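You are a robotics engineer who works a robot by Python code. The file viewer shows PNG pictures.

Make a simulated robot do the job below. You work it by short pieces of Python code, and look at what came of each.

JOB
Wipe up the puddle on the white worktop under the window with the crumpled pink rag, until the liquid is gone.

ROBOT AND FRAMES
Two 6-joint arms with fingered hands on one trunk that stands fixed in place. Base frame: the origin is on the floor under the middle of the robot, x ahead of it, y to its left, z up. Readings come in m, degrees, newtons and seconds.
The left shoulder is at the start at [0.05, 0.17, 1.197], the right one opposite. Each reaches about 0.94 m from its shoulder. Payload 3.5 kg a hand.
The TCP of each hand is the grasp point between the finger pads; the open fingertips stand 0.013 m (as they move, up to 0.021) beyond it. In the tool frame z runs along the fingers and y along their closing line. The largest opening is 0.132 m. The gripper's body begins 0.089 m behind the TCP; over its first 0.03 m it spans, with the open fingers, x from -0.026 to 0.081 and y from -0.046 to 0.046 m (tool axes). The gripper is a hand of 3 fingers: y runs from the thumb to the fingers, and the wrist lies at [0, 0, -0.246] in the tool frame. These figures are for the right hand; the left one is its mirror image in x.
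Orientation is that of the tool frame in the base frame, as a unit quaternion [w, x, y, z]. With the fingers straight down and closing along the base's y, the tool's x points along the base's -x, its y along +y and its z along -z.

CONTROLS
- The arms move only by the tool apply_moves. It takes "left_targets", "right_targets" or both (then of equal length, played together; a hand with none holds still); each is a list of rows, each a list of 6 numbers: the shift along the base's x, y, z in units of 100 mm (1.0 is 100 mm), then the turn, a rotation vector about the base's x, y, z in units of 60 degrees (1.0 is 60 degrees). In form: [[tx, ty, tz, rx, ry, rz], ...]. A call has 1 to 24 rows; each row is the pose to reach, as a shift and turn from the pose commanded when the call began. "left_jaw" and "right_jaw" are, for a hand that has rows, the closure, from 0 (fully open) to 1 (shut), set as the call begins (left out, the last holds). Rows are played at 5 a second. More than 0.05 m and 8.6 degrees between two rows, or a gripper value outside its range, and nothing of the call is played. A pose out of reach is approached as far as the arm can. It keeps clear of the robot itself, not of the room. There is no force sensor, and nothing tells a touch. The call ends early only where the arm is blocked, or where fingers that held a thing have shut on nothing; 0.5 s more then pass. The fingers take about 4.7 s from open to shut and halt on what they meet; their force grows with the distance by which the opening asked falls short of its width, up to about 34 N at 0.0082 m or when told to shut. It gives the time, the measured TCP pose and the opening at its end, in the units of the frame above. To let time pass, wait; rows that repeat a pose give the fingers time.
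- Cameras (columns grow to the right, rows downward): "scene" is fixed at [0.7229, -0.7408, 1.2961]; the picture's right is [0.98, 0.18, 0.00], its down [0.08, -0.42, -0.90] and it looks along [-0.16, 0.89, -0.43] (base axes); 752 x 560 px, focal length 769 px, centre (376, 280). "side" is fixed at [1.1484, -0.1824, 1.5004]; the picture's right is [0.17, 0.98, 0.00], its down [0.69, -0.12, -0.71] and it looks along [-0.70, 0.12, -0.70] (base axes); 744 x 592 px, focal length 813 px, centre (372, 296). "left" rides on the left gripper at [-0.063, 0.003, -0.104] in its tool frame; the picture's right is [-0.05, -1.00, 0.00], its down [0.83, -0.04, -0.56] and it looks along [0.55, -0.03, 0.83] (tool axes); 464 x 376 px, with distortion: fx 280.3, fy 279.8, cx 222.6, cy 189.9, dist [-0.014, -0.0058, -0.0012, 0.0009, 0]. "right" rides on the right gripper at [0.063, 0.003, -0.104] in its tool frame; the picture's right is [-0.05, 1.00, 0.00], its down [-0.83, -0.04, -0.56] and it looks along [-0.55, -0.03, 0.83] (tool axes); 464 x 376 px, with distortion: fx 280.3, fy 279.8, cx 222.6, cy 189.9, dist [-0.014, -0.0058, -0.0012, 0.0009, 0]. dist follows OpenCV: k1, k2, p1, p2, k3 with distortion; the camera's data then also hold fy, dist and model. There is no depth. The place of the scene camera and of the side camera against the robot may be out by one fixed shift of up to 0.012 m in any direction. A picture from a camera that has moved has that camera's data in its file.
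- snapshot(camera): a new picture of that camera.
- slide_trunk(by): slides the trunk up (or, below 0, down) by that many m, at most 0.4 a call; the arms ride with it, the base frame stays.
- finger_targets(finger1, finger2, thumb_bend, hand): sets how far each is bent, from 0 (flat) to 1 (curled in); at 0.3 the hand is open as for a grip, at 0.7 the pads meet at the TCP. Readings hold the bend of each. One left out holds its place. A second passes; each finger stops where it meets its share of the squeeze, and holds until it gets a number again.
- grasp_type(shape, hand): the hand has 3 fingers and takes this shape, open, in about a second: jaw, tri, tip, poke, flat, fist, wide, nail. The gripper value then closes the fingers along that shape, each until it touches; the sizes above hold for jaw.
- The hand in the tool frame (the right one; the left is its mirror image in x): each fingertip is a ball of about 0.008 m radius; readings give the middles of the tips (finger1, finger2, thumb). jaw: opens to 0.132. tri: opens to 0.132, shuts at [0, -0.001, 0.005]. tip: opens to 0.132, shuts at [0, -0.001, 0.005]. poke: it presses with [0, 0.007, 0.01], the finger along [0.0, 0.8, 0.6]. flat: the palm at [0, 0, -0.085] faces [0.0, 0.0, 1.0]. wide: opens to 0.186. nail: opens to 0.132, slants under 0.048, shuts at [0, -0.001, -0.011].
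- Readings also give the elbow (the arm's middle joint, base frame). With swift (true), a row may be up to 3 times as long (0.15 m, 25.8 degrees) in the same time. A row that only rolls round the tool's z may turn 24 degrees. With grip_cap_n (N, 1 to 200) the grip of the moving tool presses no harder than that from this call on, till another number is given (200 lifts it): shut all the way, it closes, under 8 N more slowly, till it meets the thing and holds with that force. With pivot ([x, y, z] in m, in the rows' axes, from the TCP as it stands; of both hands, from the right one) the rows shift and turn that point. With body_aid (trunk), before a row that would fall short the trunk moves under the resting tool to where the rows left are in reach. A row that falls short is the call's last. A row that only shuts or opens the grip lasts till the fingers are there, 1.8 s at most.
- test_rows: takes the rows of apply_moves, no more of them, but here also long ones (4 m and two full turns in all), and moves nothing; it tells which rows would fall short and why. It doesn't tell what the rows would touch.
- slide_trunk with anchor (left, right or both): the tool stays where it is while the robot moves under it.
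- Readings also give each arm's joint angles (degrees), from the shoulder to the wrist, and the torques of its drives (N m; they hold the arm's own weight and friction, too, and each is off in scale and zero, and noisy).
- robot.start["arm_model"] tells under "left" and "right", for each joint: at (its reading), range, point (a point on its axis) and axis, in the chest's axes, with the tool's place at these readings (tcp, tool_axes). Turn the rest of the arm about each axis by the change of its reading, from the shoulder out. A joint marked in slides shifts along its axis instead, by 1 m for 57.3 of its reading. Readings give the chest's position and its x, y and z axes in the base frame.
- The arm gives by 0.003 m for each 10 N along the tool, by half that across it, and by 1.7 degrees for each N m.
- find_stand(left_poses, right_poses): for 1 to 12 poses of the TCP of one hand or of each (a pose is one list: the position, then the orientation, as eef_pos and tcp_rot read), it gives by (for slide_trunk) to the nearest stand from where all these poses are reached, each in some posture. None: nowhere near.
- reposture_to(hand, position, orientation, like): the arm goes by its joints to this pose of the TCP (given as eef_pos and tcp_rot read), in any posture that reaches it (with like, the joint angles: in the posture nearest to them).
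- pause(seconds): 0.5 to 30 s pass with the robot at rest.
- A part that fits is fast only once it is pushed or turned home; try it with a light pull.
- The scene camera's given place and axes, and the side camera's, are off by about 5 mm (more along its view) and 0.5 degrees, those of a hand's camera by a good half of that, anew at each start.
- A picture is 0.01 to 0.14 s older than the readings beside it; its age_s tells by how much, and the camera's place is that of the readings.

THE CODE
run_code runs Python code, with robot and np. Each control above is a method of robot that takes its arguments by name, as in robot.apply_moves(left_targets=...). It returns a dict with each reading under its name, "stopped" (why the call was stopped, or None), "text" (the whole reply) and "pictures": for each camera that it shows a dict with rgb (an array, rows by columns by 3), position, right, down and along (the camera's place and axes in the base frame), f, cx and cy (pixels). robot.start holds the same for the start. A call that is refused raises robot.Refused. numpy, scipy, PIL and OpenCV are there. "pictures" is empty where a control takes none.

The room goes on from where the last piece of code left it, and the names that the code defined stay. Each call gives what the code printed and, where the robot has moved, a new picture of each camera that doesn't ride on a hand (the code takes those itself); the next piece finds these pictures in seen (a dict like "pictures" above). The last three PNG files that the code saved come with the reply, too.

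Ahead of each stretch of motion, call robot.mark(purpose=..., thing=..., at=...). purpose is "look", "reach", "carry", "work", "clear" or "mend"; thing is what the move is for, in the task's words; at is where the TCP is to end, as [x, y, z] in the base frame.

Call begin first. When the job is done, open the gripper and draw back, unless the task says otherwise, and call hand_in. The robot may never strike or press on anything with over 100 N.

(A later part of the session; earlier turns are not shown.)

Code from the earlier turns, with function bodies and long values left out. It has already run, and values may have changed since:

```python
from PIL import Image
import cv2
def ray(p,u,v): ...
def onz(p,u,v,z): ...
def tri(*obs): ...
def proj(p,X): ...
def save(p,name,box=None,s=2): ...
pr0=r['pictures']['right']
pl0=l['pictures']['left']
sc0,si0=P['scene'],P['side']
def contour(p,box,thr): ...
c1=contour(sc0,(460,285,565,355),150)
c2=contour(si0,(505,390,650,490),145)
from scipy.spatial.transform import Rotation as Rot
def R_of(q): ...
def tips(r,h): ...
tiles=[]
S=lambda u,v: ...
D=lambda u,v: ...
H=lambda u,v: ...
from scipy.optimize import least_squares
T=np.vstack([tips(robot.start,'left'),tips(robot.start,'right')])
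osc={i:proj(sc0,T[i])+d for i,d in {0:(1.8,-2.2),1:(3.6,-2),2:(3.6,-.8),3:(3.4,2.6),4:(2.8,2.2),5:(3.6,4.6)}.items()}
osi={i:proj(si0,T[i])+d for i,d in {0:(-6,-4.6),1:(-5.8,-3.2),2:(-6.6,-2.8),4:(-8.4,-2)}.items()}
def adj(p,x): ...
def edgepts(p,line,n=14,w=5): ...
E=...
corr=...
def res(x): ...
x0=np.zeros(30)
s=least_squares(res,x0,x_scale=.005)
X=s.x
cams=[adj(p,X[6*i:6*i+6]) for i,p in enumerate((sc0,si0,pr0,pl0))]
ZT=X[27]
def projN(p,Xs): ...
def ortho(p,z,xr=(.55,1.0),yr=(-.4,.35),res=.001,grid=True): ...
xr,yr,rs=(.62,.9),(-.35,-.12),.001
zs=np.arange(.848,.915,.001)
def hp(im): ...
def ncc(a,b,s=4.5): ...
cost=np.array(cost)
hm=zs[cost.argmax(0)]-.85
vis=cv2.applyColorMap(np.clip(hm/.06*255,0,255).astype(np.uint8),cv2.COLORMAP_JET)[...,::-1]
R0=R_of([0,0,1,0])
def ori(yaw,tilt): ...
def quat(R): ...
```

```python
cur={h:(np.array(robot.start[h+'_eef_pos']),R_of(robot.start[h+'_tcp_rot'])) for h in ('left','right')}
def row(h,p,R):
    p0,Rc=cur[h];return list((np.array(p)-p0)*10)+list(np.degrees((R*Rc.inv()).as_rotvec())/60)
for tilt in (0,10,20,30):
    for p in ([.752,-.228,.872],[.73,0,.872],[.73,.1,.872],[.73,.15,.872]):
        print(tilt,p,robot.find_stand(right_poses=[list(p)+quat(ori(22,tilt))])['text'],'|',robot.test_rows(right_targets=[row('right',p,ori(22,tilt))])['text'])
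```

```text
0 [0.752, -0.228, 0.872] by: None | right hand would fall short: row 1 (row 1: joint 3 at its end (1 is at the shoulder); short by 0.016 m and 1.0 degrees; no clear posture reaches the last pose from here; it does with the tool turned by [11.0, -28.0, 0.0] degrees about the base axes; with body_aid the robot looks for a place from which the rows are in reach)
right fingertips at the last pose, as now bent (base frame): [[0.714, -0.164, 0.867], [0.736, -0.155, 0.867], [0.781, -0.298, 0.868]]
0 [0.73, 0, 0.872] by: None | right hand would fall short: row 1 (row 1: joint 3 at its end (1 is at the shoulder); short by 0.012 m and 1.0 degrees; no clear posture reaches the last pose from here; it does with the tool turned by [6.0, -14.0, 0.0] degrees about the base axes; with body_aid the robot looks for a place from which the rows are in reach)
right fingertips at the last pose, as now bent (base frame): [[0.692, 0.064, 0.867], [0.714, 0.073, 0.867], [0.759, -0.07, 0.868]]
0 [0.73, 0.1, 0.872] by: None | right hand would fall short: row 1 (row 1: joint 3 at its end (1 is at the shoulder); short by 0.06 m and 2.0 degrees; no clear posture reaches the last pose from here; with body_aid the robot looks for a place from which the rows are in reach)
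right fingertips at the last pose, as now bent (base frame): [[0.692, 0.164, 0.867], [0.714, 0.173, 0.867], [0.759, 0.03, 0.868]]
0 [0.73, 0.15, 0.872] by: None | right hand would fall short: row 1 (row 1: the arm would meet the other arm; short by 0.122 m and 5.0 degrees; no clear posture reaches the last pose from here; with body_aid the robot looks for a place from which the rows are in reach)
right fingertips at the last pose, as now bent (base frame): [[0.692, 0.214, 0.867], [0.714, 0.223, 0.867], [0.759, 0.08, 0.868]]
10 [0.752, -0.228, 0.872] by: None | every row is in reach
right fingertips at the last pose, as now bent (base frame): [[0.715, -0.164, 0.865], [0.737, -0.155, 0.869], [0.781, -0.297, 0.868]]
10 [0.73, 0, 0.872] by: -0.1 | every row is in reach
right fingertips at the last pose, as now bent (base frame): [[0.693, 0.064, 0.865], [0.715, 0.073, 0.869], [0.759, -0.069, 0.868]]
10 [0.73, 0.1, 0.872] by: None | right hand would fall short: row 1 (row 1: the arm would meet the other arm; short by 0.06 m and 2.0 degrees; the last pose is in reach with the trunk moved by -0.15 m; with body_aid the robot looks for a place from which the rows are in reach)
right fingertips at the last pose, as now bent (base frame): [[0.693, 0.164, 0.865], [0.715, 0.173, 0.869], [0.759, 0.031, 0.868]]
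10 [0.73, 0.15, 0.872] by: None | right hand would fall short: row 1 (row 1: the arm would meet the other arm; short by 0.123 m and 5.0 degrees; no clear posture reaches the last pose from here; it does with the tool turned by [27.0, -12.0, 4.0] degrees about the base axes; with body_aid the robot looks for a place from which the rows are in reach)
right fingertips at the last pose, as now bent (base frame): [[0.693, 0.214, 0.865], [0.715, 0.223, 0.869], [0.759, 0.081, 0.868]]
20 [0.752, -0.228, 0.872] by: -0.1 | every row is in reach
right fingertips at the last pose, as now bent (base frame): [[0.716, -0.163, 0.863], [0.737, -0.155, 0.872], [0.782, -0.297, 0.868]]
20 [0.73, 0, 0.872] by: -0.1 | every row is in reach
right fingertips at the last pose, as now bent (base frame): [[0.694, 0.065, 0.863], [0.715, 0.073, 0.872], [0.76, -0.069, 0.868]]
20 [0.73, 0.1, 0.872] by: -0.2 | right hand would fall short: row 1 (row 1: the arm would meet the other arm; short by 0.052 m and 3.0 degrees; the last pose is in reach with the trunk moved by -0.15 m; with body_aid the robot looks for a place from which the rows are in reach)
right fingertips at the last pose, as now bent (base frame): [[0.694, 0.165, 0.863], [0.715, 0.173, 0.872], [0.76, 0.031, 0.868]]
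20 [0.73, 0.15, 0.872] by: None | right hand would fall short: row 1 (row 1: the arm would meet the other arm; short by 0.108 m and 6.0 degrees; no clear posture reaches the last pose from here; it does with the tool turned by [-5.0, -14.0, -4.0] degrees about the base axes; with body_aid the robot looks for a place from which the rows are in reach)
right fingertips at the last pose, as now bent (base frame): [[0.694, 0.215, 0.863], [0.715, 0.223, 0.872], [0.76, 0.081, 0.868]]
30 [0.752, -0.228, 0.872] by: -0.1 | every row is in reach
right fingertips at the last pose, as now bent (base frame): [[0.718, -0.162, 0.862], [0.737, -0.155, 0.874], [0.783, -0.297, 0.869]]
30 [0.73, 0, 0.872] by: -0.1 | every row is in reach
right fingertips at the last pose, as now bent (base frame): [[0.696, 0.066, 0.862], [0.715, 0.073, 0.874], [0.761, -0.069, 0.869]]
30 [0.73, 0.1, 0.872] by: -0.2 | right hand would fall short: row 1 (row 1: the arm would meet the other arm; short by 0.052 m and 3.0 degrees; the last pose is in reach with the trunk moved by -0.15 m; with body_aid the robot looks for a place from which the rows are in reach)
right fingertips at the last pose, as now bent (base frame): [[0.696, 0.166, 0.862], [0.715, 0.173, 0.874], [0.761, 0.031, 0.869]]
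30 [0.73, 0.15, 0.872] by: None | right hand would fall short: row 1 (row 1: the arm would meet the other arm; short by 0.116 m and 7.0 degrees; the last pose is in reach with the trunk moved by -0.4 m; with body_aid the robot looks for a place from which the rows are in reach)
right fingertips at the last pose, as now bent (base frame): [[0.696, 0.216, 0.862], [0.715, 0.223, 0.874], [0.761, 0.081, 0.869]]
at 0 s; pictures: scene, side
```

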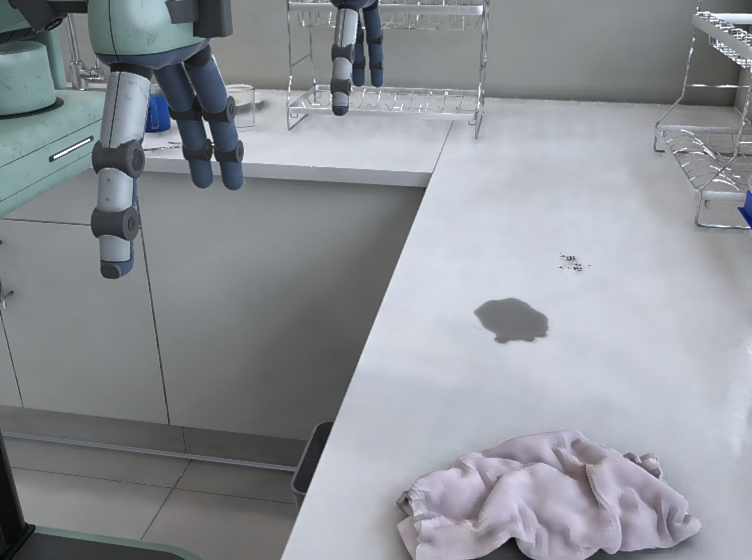

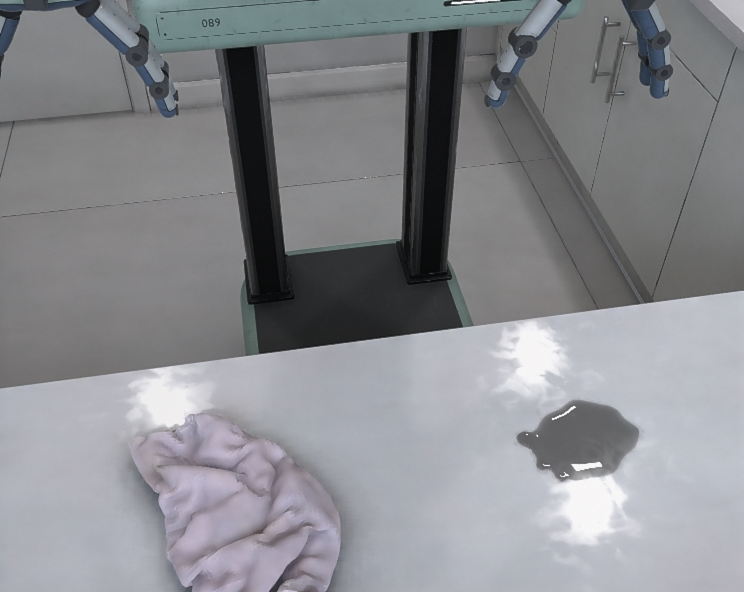

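```python
RG=ori(22,15)
for yl in (.26,.30,.34):
    L=row('left',[.52,yl,1.1165],cur['left'][1])
    rr=[row('right',p,RG) for p in ([.735,-.233,.94],[.752,-.226,.869],[.735,-.05,.90],[.725,.05,.865],[.72,.15,.865],[.74,.11,.865],[.69,.15,.865],[.72,.12,.92])]
    print(yl,robot.test_rows(left_targets=[L]*len(rr),right_targets=rr)['text'])
```

```text
0.26 every row is in reach
left fingertips at the last pose, as now bent (base frame): [[0.532, 0.335, 1.113], [0.508, 0.335, 1.113], [0.52, 0.186, 1.114]]
right fingertips at the last pose, as now bent (base frame): [[0.683, 0.185, 0.912], [0.705, 0.193, 0.918], [0.75, 0.051, 0.916]]
0.3 every row is in reach
left fingertips at the last pose, as now bent (base frame): [[0.532, 0.375, 1.113], [0.508, 0.375, 1.113], [0.52, 0.226, 1.114]]
right fingertips at the last pose, as now bent (base frame): [[0.683, 0.185, 0.912], [0.705, 0.193, 0.918], [0.75, 0.051, 0.916]]
0.34 every row is in reach
left fingertips at the last pose, as now bent (base frame): [[0.532, 0.415, 1.113], [0.508, 0.415, 1.113], [0.52, 0.266, 1.114]]
right fingertips at the last pose, as now bent (base frame): [[0.683, 0.185, 0.912], [0.705, 0.193, 0.918], [0.75, 0.051, 0.916]]
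at 0 s; pictures: scene, side
```

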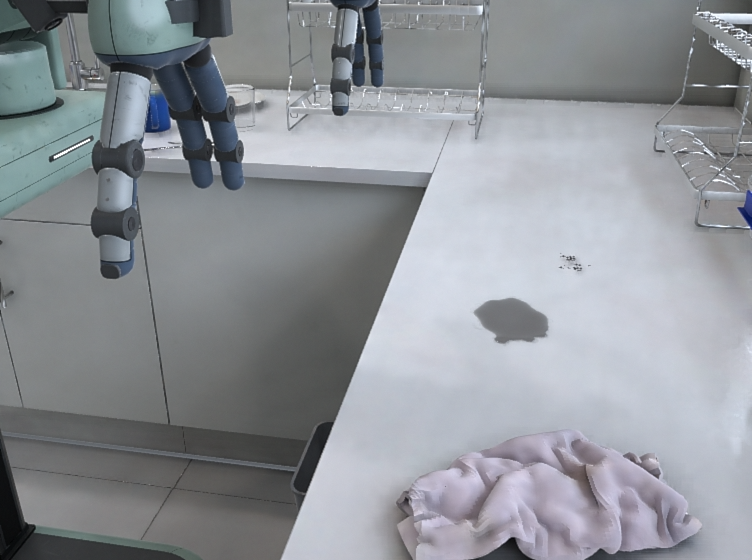

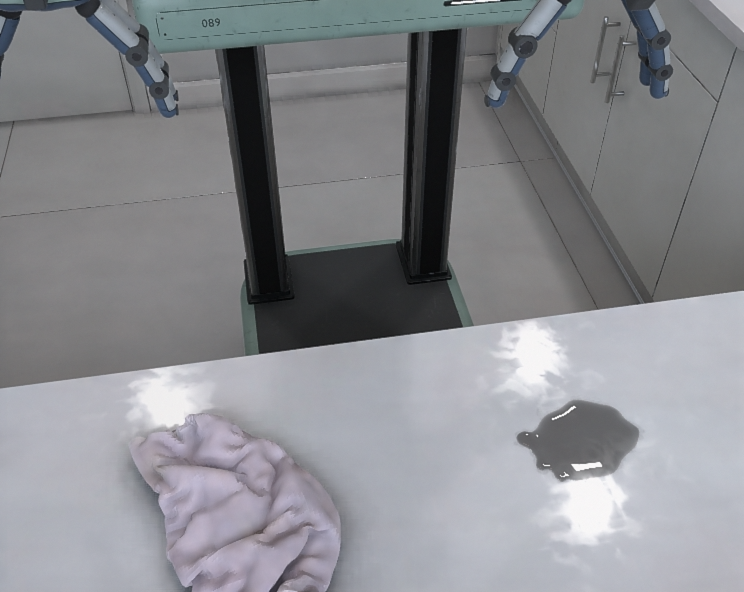

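```python
from scipy.spatial.transform import Slerp
def ease(n):
    t=np.arange(1,n+1)/n; return 0.5*(3*t*t-2*t**3)+0.5*t
def bez(pts,s):
    pts=[np.array(p,float) for p in pts]
    while len(pts)>1: pts=[a*(1-s)+b*s for a,b in zip(pts,pts[1:])]
    return pts[0]
def path(h,ctrl,R,n):
    p0,Rc=cur[h];sl=Slerp([0,1],Rot.concatenate([Rc,R]))
    return [(bez([p0]+list(ctrl),s),sl(min(s,1))) for s in ease(n)]
def play(right=None,left=None,**kw):
    if right: kw['right_targets']=[row('right',p,R) for p,R in right]
    if left: kw['left_targets']=[row('left',p,R) for p,R in left]
    r=robot.apply_moves(**kw)
    if right: cur['right']=(np.array(right[-1][0]),right[-1][1])
    if left: cur['left']=(np.array(left[-1][0]),left[-1][1])
    show(r);return r
def show(r):
    print('stopped',r['stopped']);print('\n'.join(l for l in r['text'].split('\n') if not l.startswith(('left_','chest axes'))));print('tips',tips(r,'right').round(4).tolist())
def snap(c):
    p=robot.snapshot(camera=c)['pictures'][c]
    if c=='scene': return adj(p,X[0:6])
    if c=='side': return adj(p,X[6:12])
    return p
PG=np.array([.752,-.226,.869])
robot.mark(purpose='reach',thing='crumpled pink rag',at=PG.tolist())
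r=robot.grasp_type(shape='wide',hand='right');show(r)
pre=PG+np.array([-.009,-.004,.055])
r=play(right=path('right',[[.70,-.25,1.05],pre],RG,12),left=path('left',[[.52,.29,1.1165]],cur['left'][1],12))
pr1=snap('right');save(pr1,'pr.png',None,2.5)
```

```text
stopped None
time: 0.9
right_eef_pos: [0.5122, -0.3146, 1.1326]
right_tcp_rot: [0.0, 0.0, 1.0, 0.0]
right_grip_width: 0.1858
right_shape: wide
right_bend: [0.03, 0.03, 0.0]
right_fingertips: [[0.0116, 0.1016, -0.0123], [-0.0113, 0.102, -0.0119], [0.0003, -0.1013, -0.0154]]
right_joint angles: [17.4, 110.6, 0.0, 5.6, 0.0, -110.6, -107.4]
right_joint torques: [0.98, 9.96, -0.23, 8.21, 0.1, 0.0, -0.16]
right_elbow: [0.4229, -0.2865, 1.3437]
trunk travel left (down, up): [-0.682, 0.028]
chest position: [-0.0, 0.0002, 1.1965]
tips [[0.5006, -0.213, 1.1449], [0.5235, -0.2126, 1.1445], [0.5119, -0.4159, 1.148]]
stopped None
time: 4.8
right_eef_pos: [0.7427, -0.2322, 0.9236]
right_tcp_rot: [0.127, -0.189, 0.973, 0.026]
right_grip_width: 0.1857
right_shape: wide
right_bend: [0.02, 0.02, 0.0]
right_fingertips: [[0.0119, 0.102, -0.013], [-0.0118, 0.1015, -0.0128], [-0.0005, -0.101, -0.0162]]
right_joint angles: [7.8, 86.9, 0.0, 12.7, 7.7, -74.1, -121.1]
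right_joint torques: [0.88, 13.66, -0.2, -0.99, 0.24, 0.21, -0.15]
right_elbow: [0.5847, -0.2438, 1.1675]
left joints allow a turn about the tool's z of: [240.0, -90.0]
right joints allow a turn about the tool's z of: [290.0, -50.0]
trunk travel left (down, up): [-0.682, 0.028]
chest position: [0.0002, 0.0005, 1.1965]
tips [[0.6907, -0.1432, 0.9334], [0.7122, -0.1351, 0.9393], [0.7771, -0.3273, 0.9391]]
at 5 s; pictures: scene, side, pr.png
```

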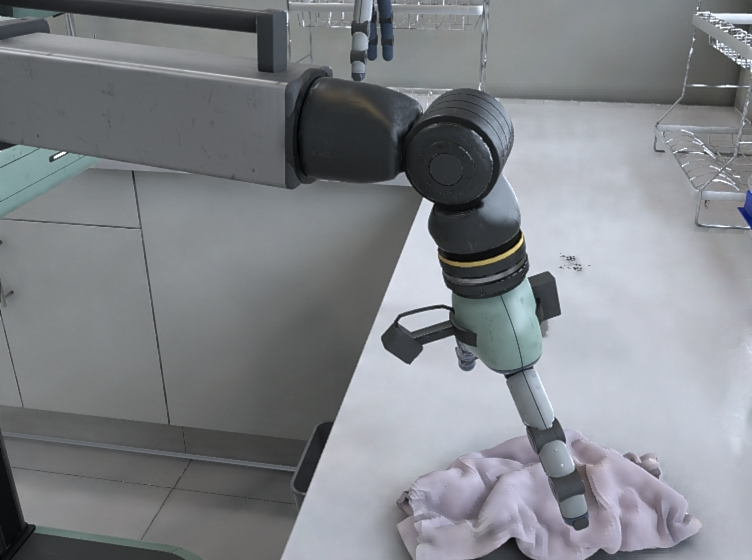

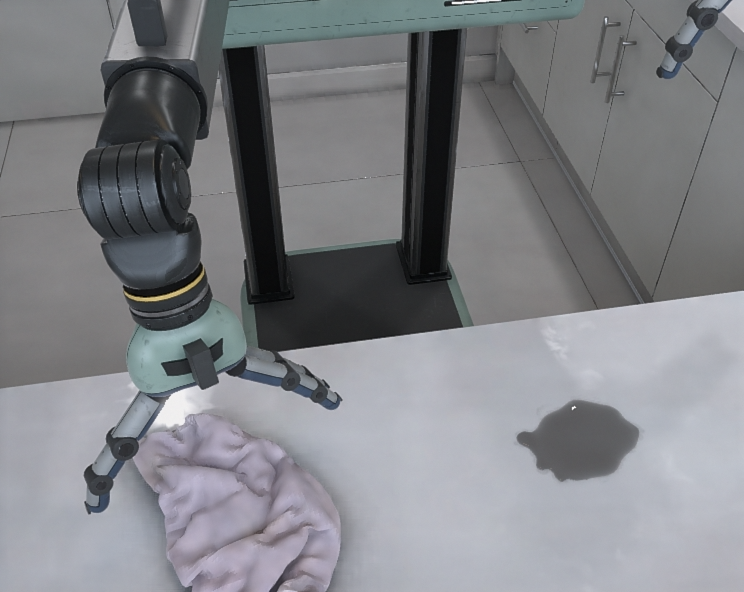

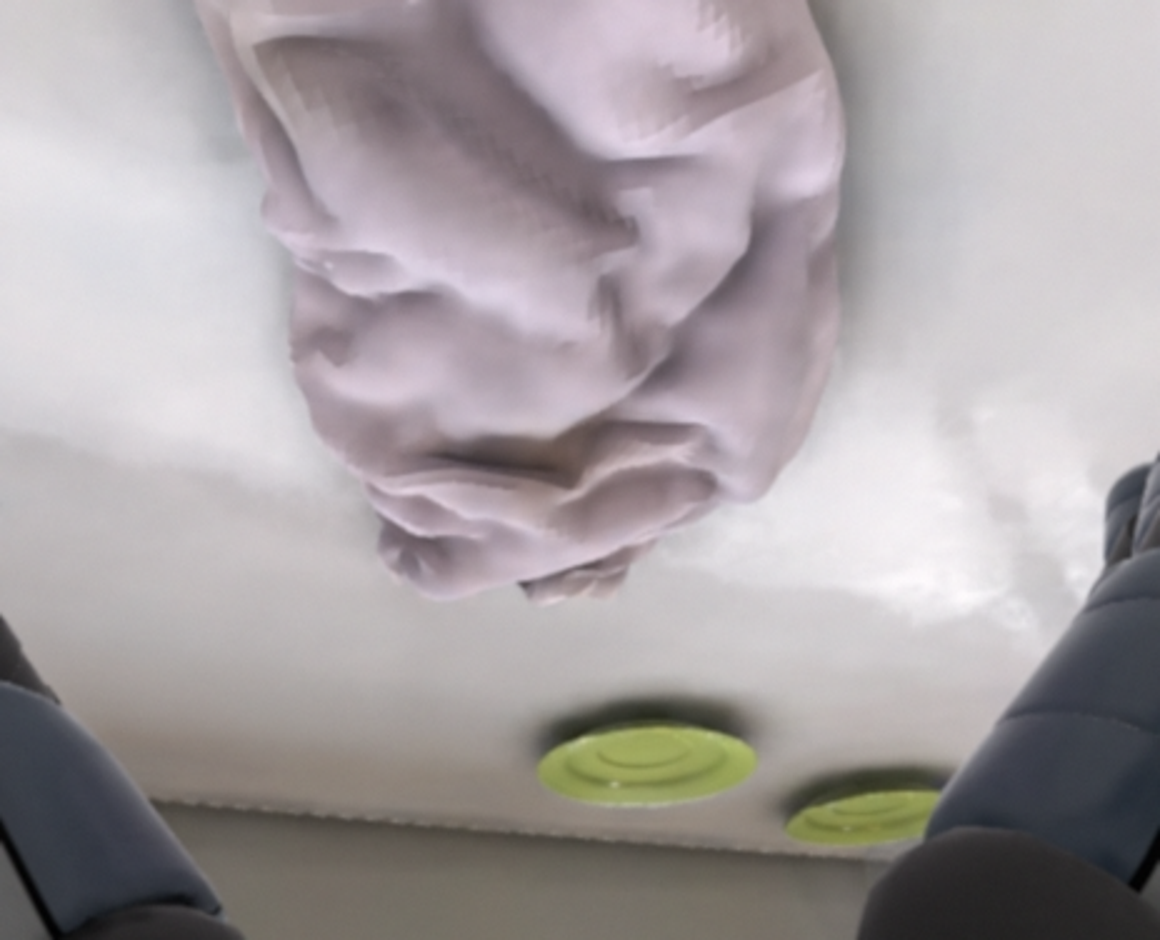

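```python
ims=[]
for z in (.86,.87):
    im=ortho(pr1,z,(.62,.9),(-.37,-.09),.0005)
    for t in ([.012,.074,.005],[-.012,.074,.005],[0,-.075,.004],[.012,.09,-.004],[-.012,.09,-.004],[0,-.09,-.005],[0,0,0]):
        w=PG+RG.apply(t);cv2.circle(im,(int((w[1]+.37)/.0005),int((w[0]-.62)/.0005)),16,(0,0,255))
    ims.append(im)
Image.fromarray(np.hstack(ims)).save('o.png')
H1=lambda u,v:(pr1,u/2.5-.3,v/2.5-.3)
print(tri(H1(575,488),(cams[1],)+D(402,462)[1:],(cams[0],)+S(682,706)[1:]))
```

```text
(array([ 0.79853719, -0.20729111,  0.8824688 ]), [np.float64(0.0012660470376212951), np.float64(0.0014002595179397985), np.float64(0.0020881968859484496)])
at 5 s; pictures: o.png
```

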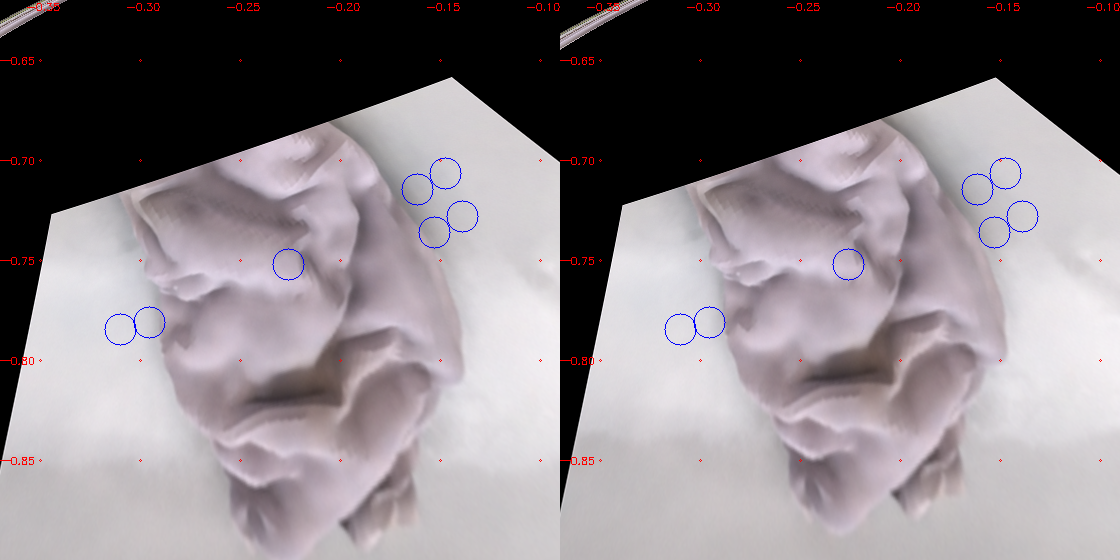

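```python
PG=np.array([.754,-.2255,.869])
robot.mark(purpose='reach',thing='crumpled pink rag',at=PG.tolist())
r=play(right=path('right',[PG],RG,4),right_jaw=0.14)
r=play(right=[(PG,RG)],right_jaw=0.42,grip_cap_n=18)
pr2=snap('right');save(pr2,'pr.png',None,2.5)
```

```text
stopped None
time: 6.1
right_eef_pos: [0.7528, -0.2243, 0.8677]
right_tcp_rot: [0.127, -0.189, 0.973, 0.026]
right_grip_width: 0.1579
right_shape: wide
right_bend: [0.18, 0.18, 0.1]
right_fingertips: [[0.0123, 0.0869, -0.0026], [-0.0113, 0.0871, -0.003], [0.0003, -0.0884, -0.004]]
right_joint angles: [7.0, 82.1, 0.0, 13.5, 7.8, -69.3, -121.0]
right_joint torques: [0.8, 13.28, -0.54, -3.85, 0.25, 0.34, -0.14]
right_elbow: [0.5984, -0.2374, 1.1219]
right joints allow a turn about the tool's z of: [290.0, -50.0]
trunk travel left (down, up): [-0.682, 0.028]
chest position: [0.0002, 0.0006, 1.1965]
tips [[0.7086, -0.1484, 0.8673], [0.7296, -0.1398, 0.8737], [0.7847, -0.3068, 0.8713]]
stopped None
time: 8.2
right_eef_pos: [0.7526, -0.2255, 0.869]
right_tcp_rot: [0.128, -0.188, 0.973, 0.026]
right_grip_width: 0.0858
right_shape: wide
right_bend: [0.45, 0.46, 0.45]
right_fingertips: [[0.0127, 0.0489, 0.0062], [-0.0125, 0.048, 0.0063], [-0.0003, -0.0519, 0.005]]
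right_joint angles: [7.1, 82.1, 0.0, 13.5, 7.9, -69.3, -121.0]
right_joint torques: [0.76, 13.01, -0.54, -3.07, 0.1, 0.2, -0.16]
right_elbow: [0.5958, -0.2398, 1.1222]
right joints allow a turn about the tool's z of: [290.0, -50.0]
trunk travel left (down, up): [-0.682, 0.028]
chest position: [0.0001, 0.0006, 1.1965]
tips [[0.7245, -0.1841, 0.8598], [0.7474, -0.1758, 0.8663], [0.7734, -0.2731, 0.8641]]
at 8 s; pictures: scene, side, pr.png
```

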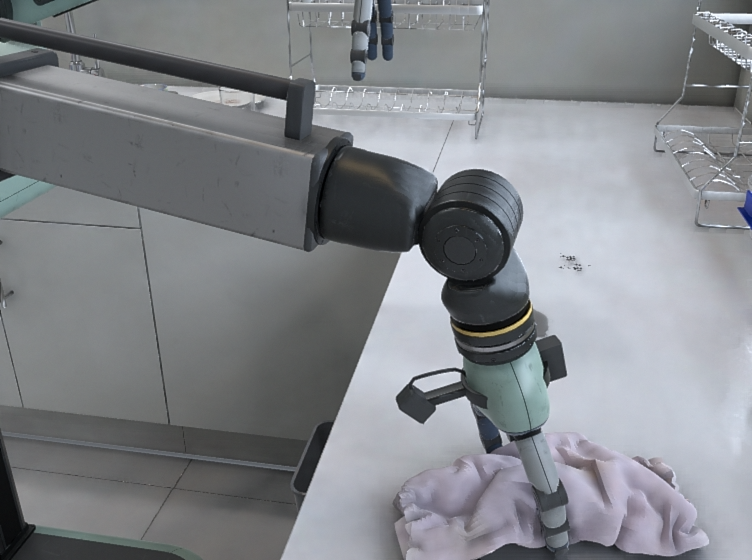

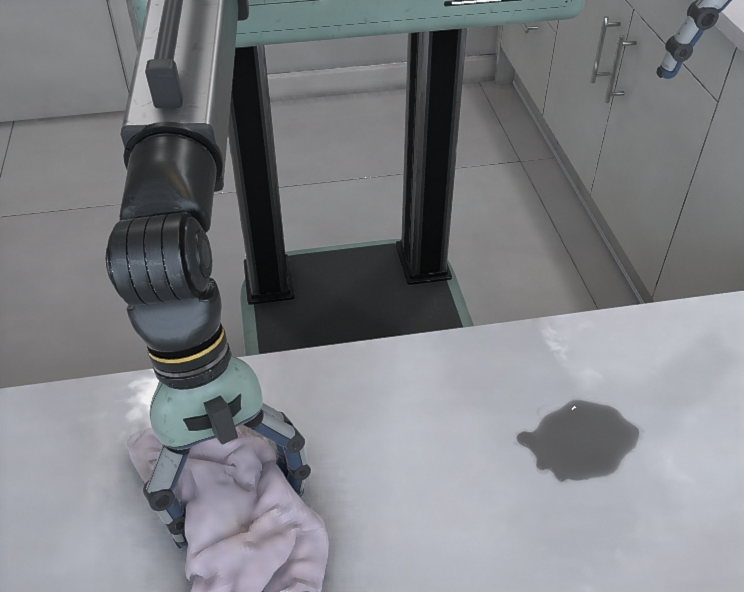

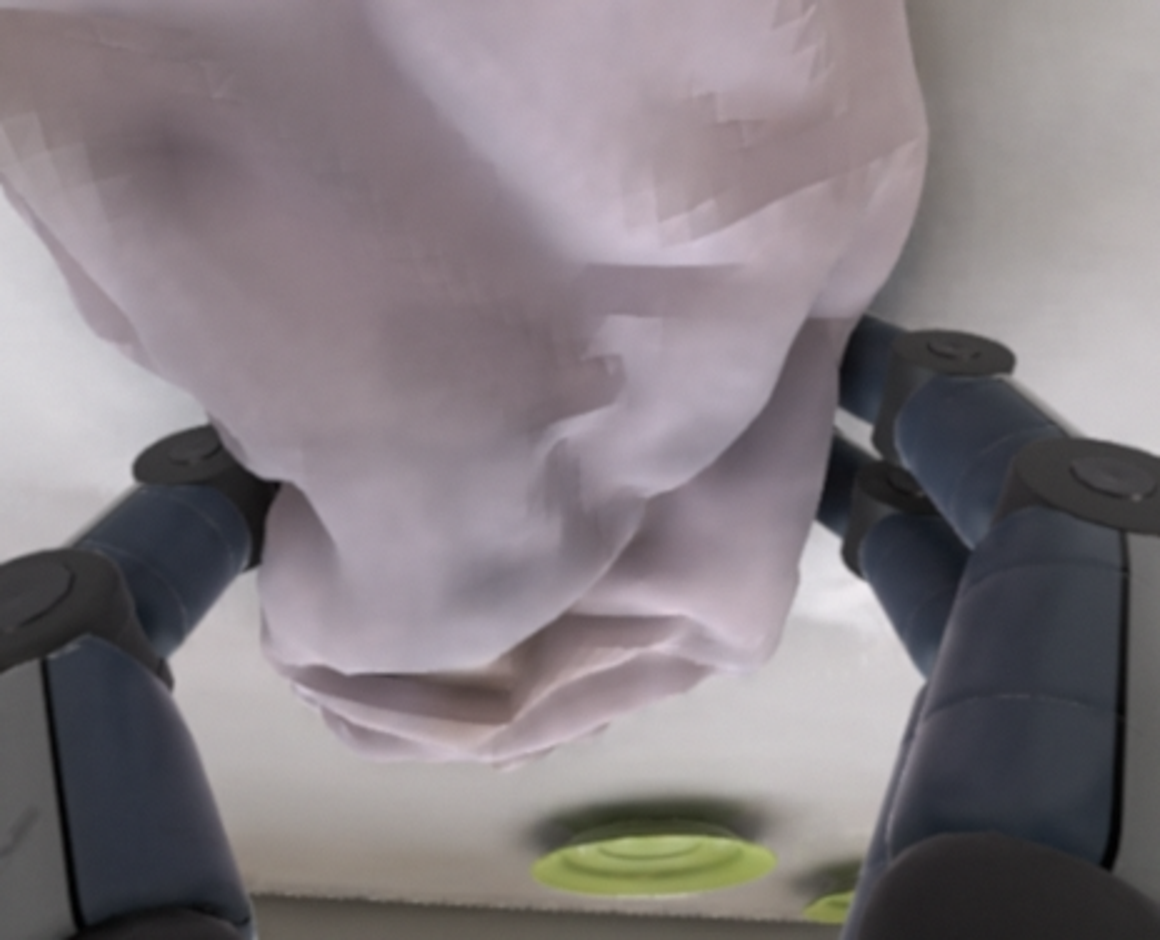

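```python
robot.mark(purpose='carry',thing='crumpled pink rag',at=[.725,-.02,.87])
r=play(right=path('right',[[.752,-.2255,.905],[.745,-.19,.905],[.733,-.08,.90]],RG,8))
a,b,c=snap('scene'),snap('side'),snap('right')
save(a,'sc.png',(360,280,752,560),3);save(c,'pr.png',None,2)
```

```text
stopped None
time: 10.4
right_eef_pos: [0.7337, -0.0789, 0.8994]
right_tcp_rot: [0.127, -0.19, 0.973, 0.025]
right_grip_width: 0.1066
right_shape: wide
right_bend: [0.38, 0.38, 0.38]
right_fingertips: [[0.0127, 0.0615, 0.0049], [-0.0119, 0.061, 0.0061], [0.0002, -0.064, 0.0037]]
right_joint angles: [-6.1, 84.7, 0.0, 12.1, 4.3, -70.5, -106.8]
right_joint torques: [0.48, 12.65, -0.91, -2.5, 0.31, 0.29, -0.15]
right_elbow: [0.5758, -0.1128, 1.1469]
right joints allow a turn about the tool's z of: [280.0, -60.0]
trunk travel left (down, up): [-0.682, 0.028]
chest position: [0.0002, 0.0007, 1.1965]
tips [[0.7004, -0.0261, 0.8914], [0.7229, -0.0175, 0.8966], [0.7585, -0.1379, 0.8957]]
at 10 s; pictures: scene, side, sc.png, pr.png
```

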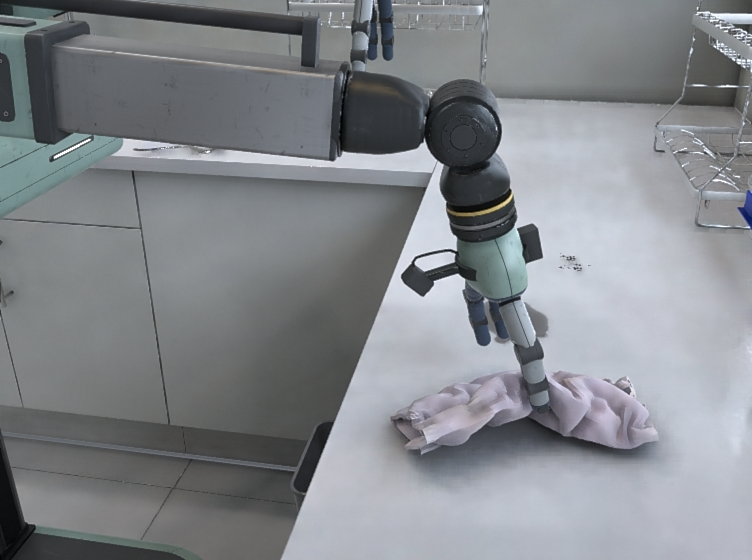

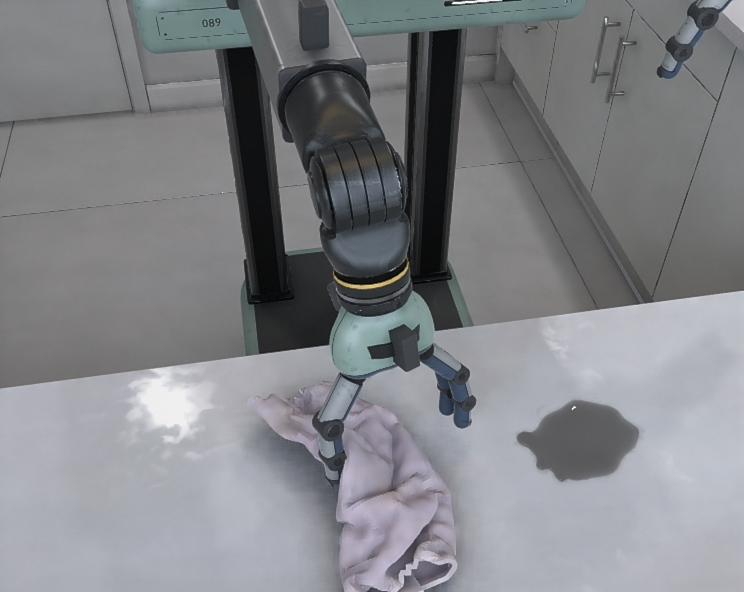

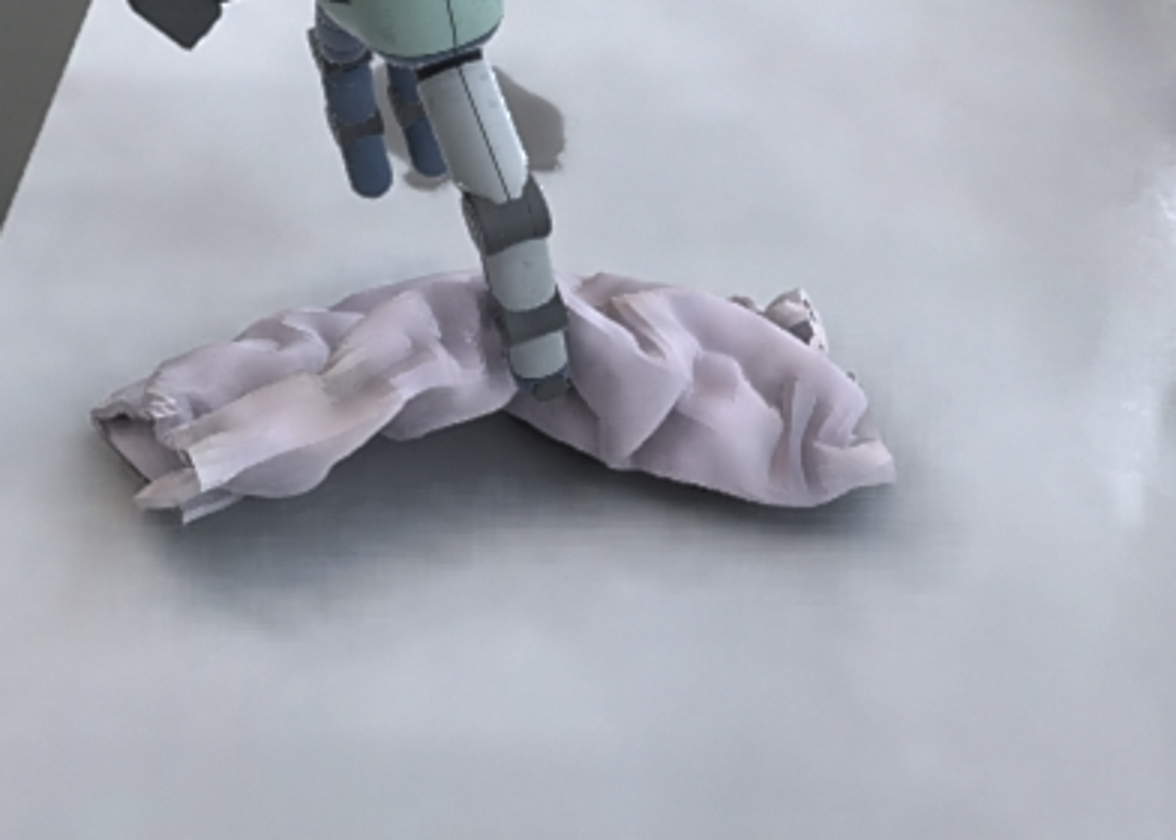

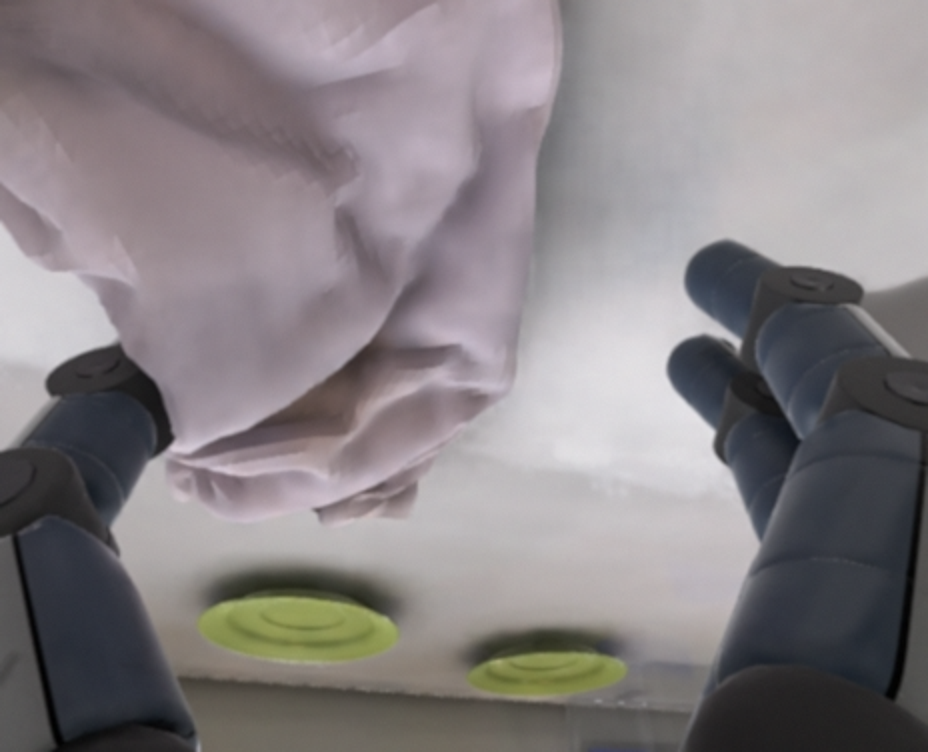

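```python
ims=[]
for cm in (a,b,c):
    im=ortho(cm,.865,(.6,.92),(-.26,.02),.0006)
    for w in tips(r,'right'): cv2.circle(im,(int((w[1]+.26)/.0006),int((w[0]-.6)/.0006)),13,(0,0,255))
    ims.append(im)
Image.fromarray(np.hstack(ims)).save('o.png')
save(b,'si.png',(230,350,500,592),4)
def hmap(cs,xr,yr,rs=.001,thr=1.5):
    zs=np.arange(.848,.93,.001);cost=[]
    for z in zs:
        A,B,C=[hp(ortho(cm,z,xr,yr,rs,False)) for cm in cs]
        cost.append(cv2.GaussianBlur(ncc(A,B)+ncc(B,C)+ncc(A,C),(0,0),2))
    cost=np.array(cost);hm=zs[cost.argmax(0)]-.85;mx=cost.max(0)
    J=range(0,hm.shape[1],10)
    print('     ',' '.join('%4d'%round((yr[0]+j*rs)*1000) for j in J))
    for i in range(0,hm.shape[0],10): print('%.3f'%(xr[0]+i*rs),' '.join('%4d'%round(hm[i,j]*1000) if mx[i,j]>thr else '   .' for j in J))
hmap((a,b,c),(.68,.84),(-.18,-.03))
```

```text
-180 -170 -160 -150 -140 -130 -120 -110 -100  -90  -80  -70  -60  -50  -40
0.680    .    .    .   72    .   47    .   29   28    .    .   55   19   12    4
0.690    .    .    .    .    .    .    .   28   28   25   20    .   21   12    4
0.700    0    .    .    .    .    .    .    .   27   25    .    .   26   12   39
0.710    0    .    .    .   32    .    .    .    .    .    .    .   33   16   40
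0.720    9    .   47   47    .    .    .    .    .    .    .    .   33   26   13
0.730    6   12   18    .   49   27   26   25    .   25    .    .    .    .   12
0.740    2   12   18    .   47    .    .    .    .    .    .    .    .   53    .
0.750    3    5    9    .    .   62    .   19    .    .   76    .    .   53   47
0.760    0   -1    8    .   63   68    .   65    .    .   75    .    .    .    .
0.770   26   -1    3    .   49   78    .    .    .   31   30    .    .    .    .
0.780   15   13   19    3   80   79   29    .    .    .   30   11   11    .    .
0.790    1    6   13    .   80   80   50   49   47    .    .   29   10    .    .
0.800   27    2    .    .   36    .   48   46    .   16    .    .    .    .    .
0.810   27   -2    .   72   36   36    .   42   42    .    .    .    .    .    .
0.820   22   18    .   14   78   35   36   37   40   39    .   21    .    .    7
0.830   15    9    .    .    .   -1   35   39   39   38   23    .    .    .    4
at 10 s; pictures: o.png, si.png
```

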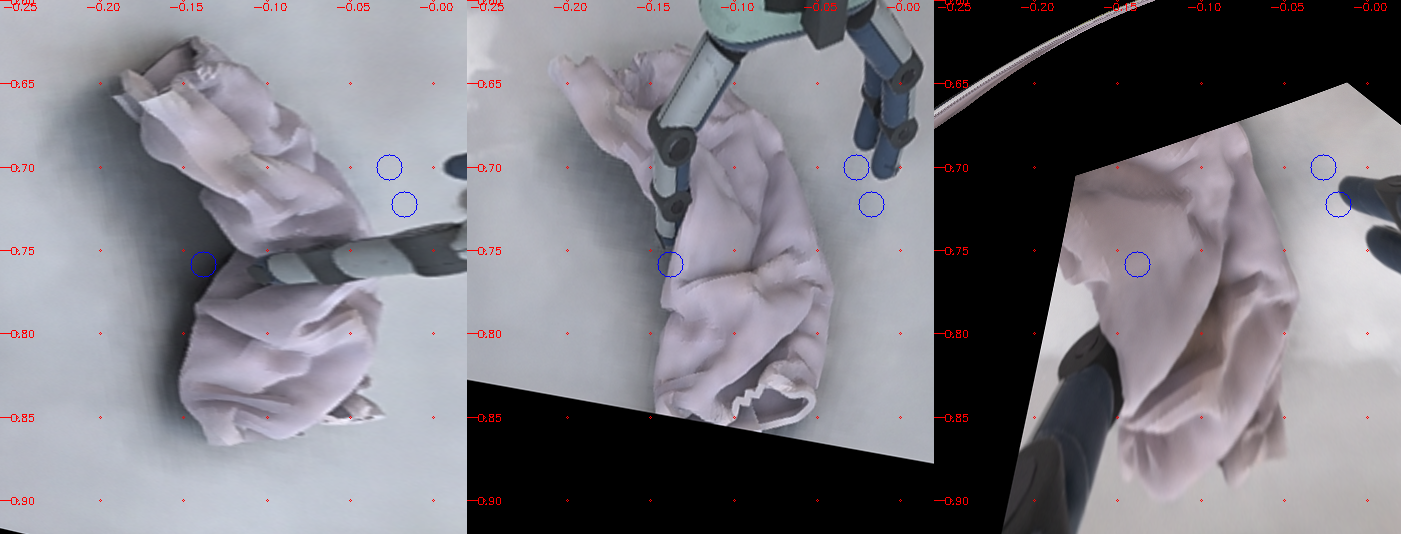

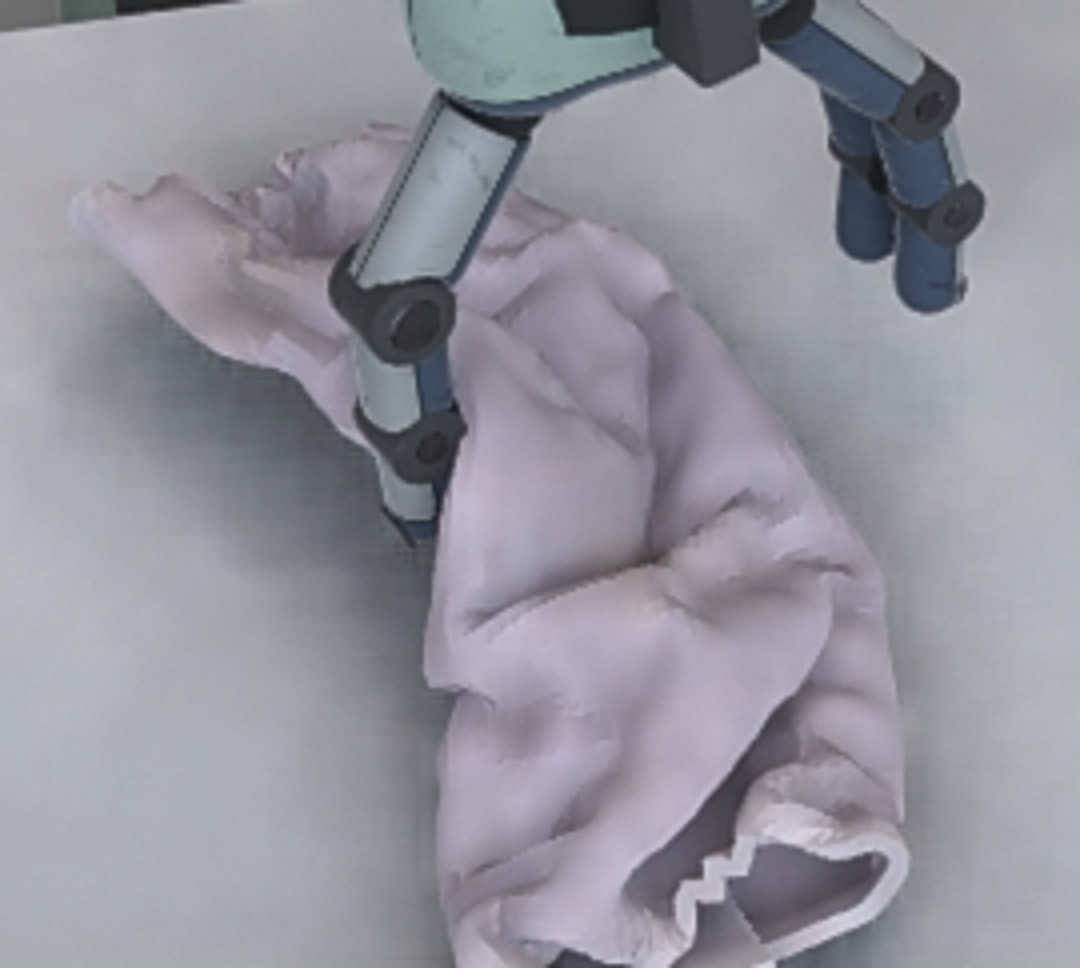

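```python
P2=np.array([.737,-.087,.874])
robot.mark(purpose='mend',thing='crumpled pink rag',at=P2.tolist())
r=play(right=path('right',[P2],RG,3))
r=play(right=[(P2,RG)],right_jaw=1.0,grip_cap_n=22)
a,b,c=snap('scene'),snap('side'),snap('right')
save(a,'sc.png',(360,280,752,560),3);save(c,'pr.png',None,2);save(b,'si.png',(230,350,500,592),3)
```

```text
stopped None
time: 11.6
right_eef_pos: [0.7387, -0.0873, 0.8744]
right_tcp_rot: [0.127, -0.19, 0.973, 0.026]
right_grip_width: 0.1076
right_shape: wide
right_bend: [0.37, 0.38, 0.38]
right_fingertips: [[0.0124, 0.0616, 0.0046], [-0.0119, 0.061, 0.0061], [0.0005, -0.0631, 0.0041]]
right_joint angles: [-5.2, 82.4, 0.0, 12.5, 4.7, -68.2, -108.0]
right_joint torques: [0.84, 12.92, -0.21, -3.69, 0.17, 0.3, -0.12]
right_elbow: [0.5789, -0.123, 1.1258]
right joints allow a turn about the tool's z of: [280.0, -60.0]
trunk travel left (down, up): [-0.682, 0.028]
chest position: [0.0002, 0.0007, 1.1965]
tips [[0.7055, -0.0343, 0.8669], [0.7278, -0.0259, 0.8717], [0.763, -0.1455, 0.8702]]
stopped None
time: 16.6
right_eef_pos: [0.7386, -0.0871, 0.8745]
right_tcp_rot: [0.127, -0.19, 0.973, 0.026]
right_grip_width: 0.0001
right_shape: wide
right_bend: [0.71, 0.71, 0.68]
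right_fingertips: [[0.0115, 0.0037, 0.0062], [-0.0117, 0.0042, 0.006], [-0.0005, -0.013, 0.0047]]
right_joint angles: [-5.2, 82.4, 0.0, 12.5, 4.7, -68.2, -108.0]
right_joint torques: [0.97, 12.89, -0.57, -3.25, 0.19, 0.25, -0.13]
right_elbow: [0.5798, -0.1201, 1.1287]
right joints allow a turn about the tool's z of: [280.0, -60.0]
trunk travel left (down, up): [-0.682, 0.028]
chest position: [-0.0, 0.0011, 1.1971]
tips [[0.7284, -0.0872, 0.8656], [0.7489, -0.0784, 0.8717], [0.7451, -0.0985, 0.8701]]
at 17 s; pictures: scene, side, sc.png, pr.png, si.png
```

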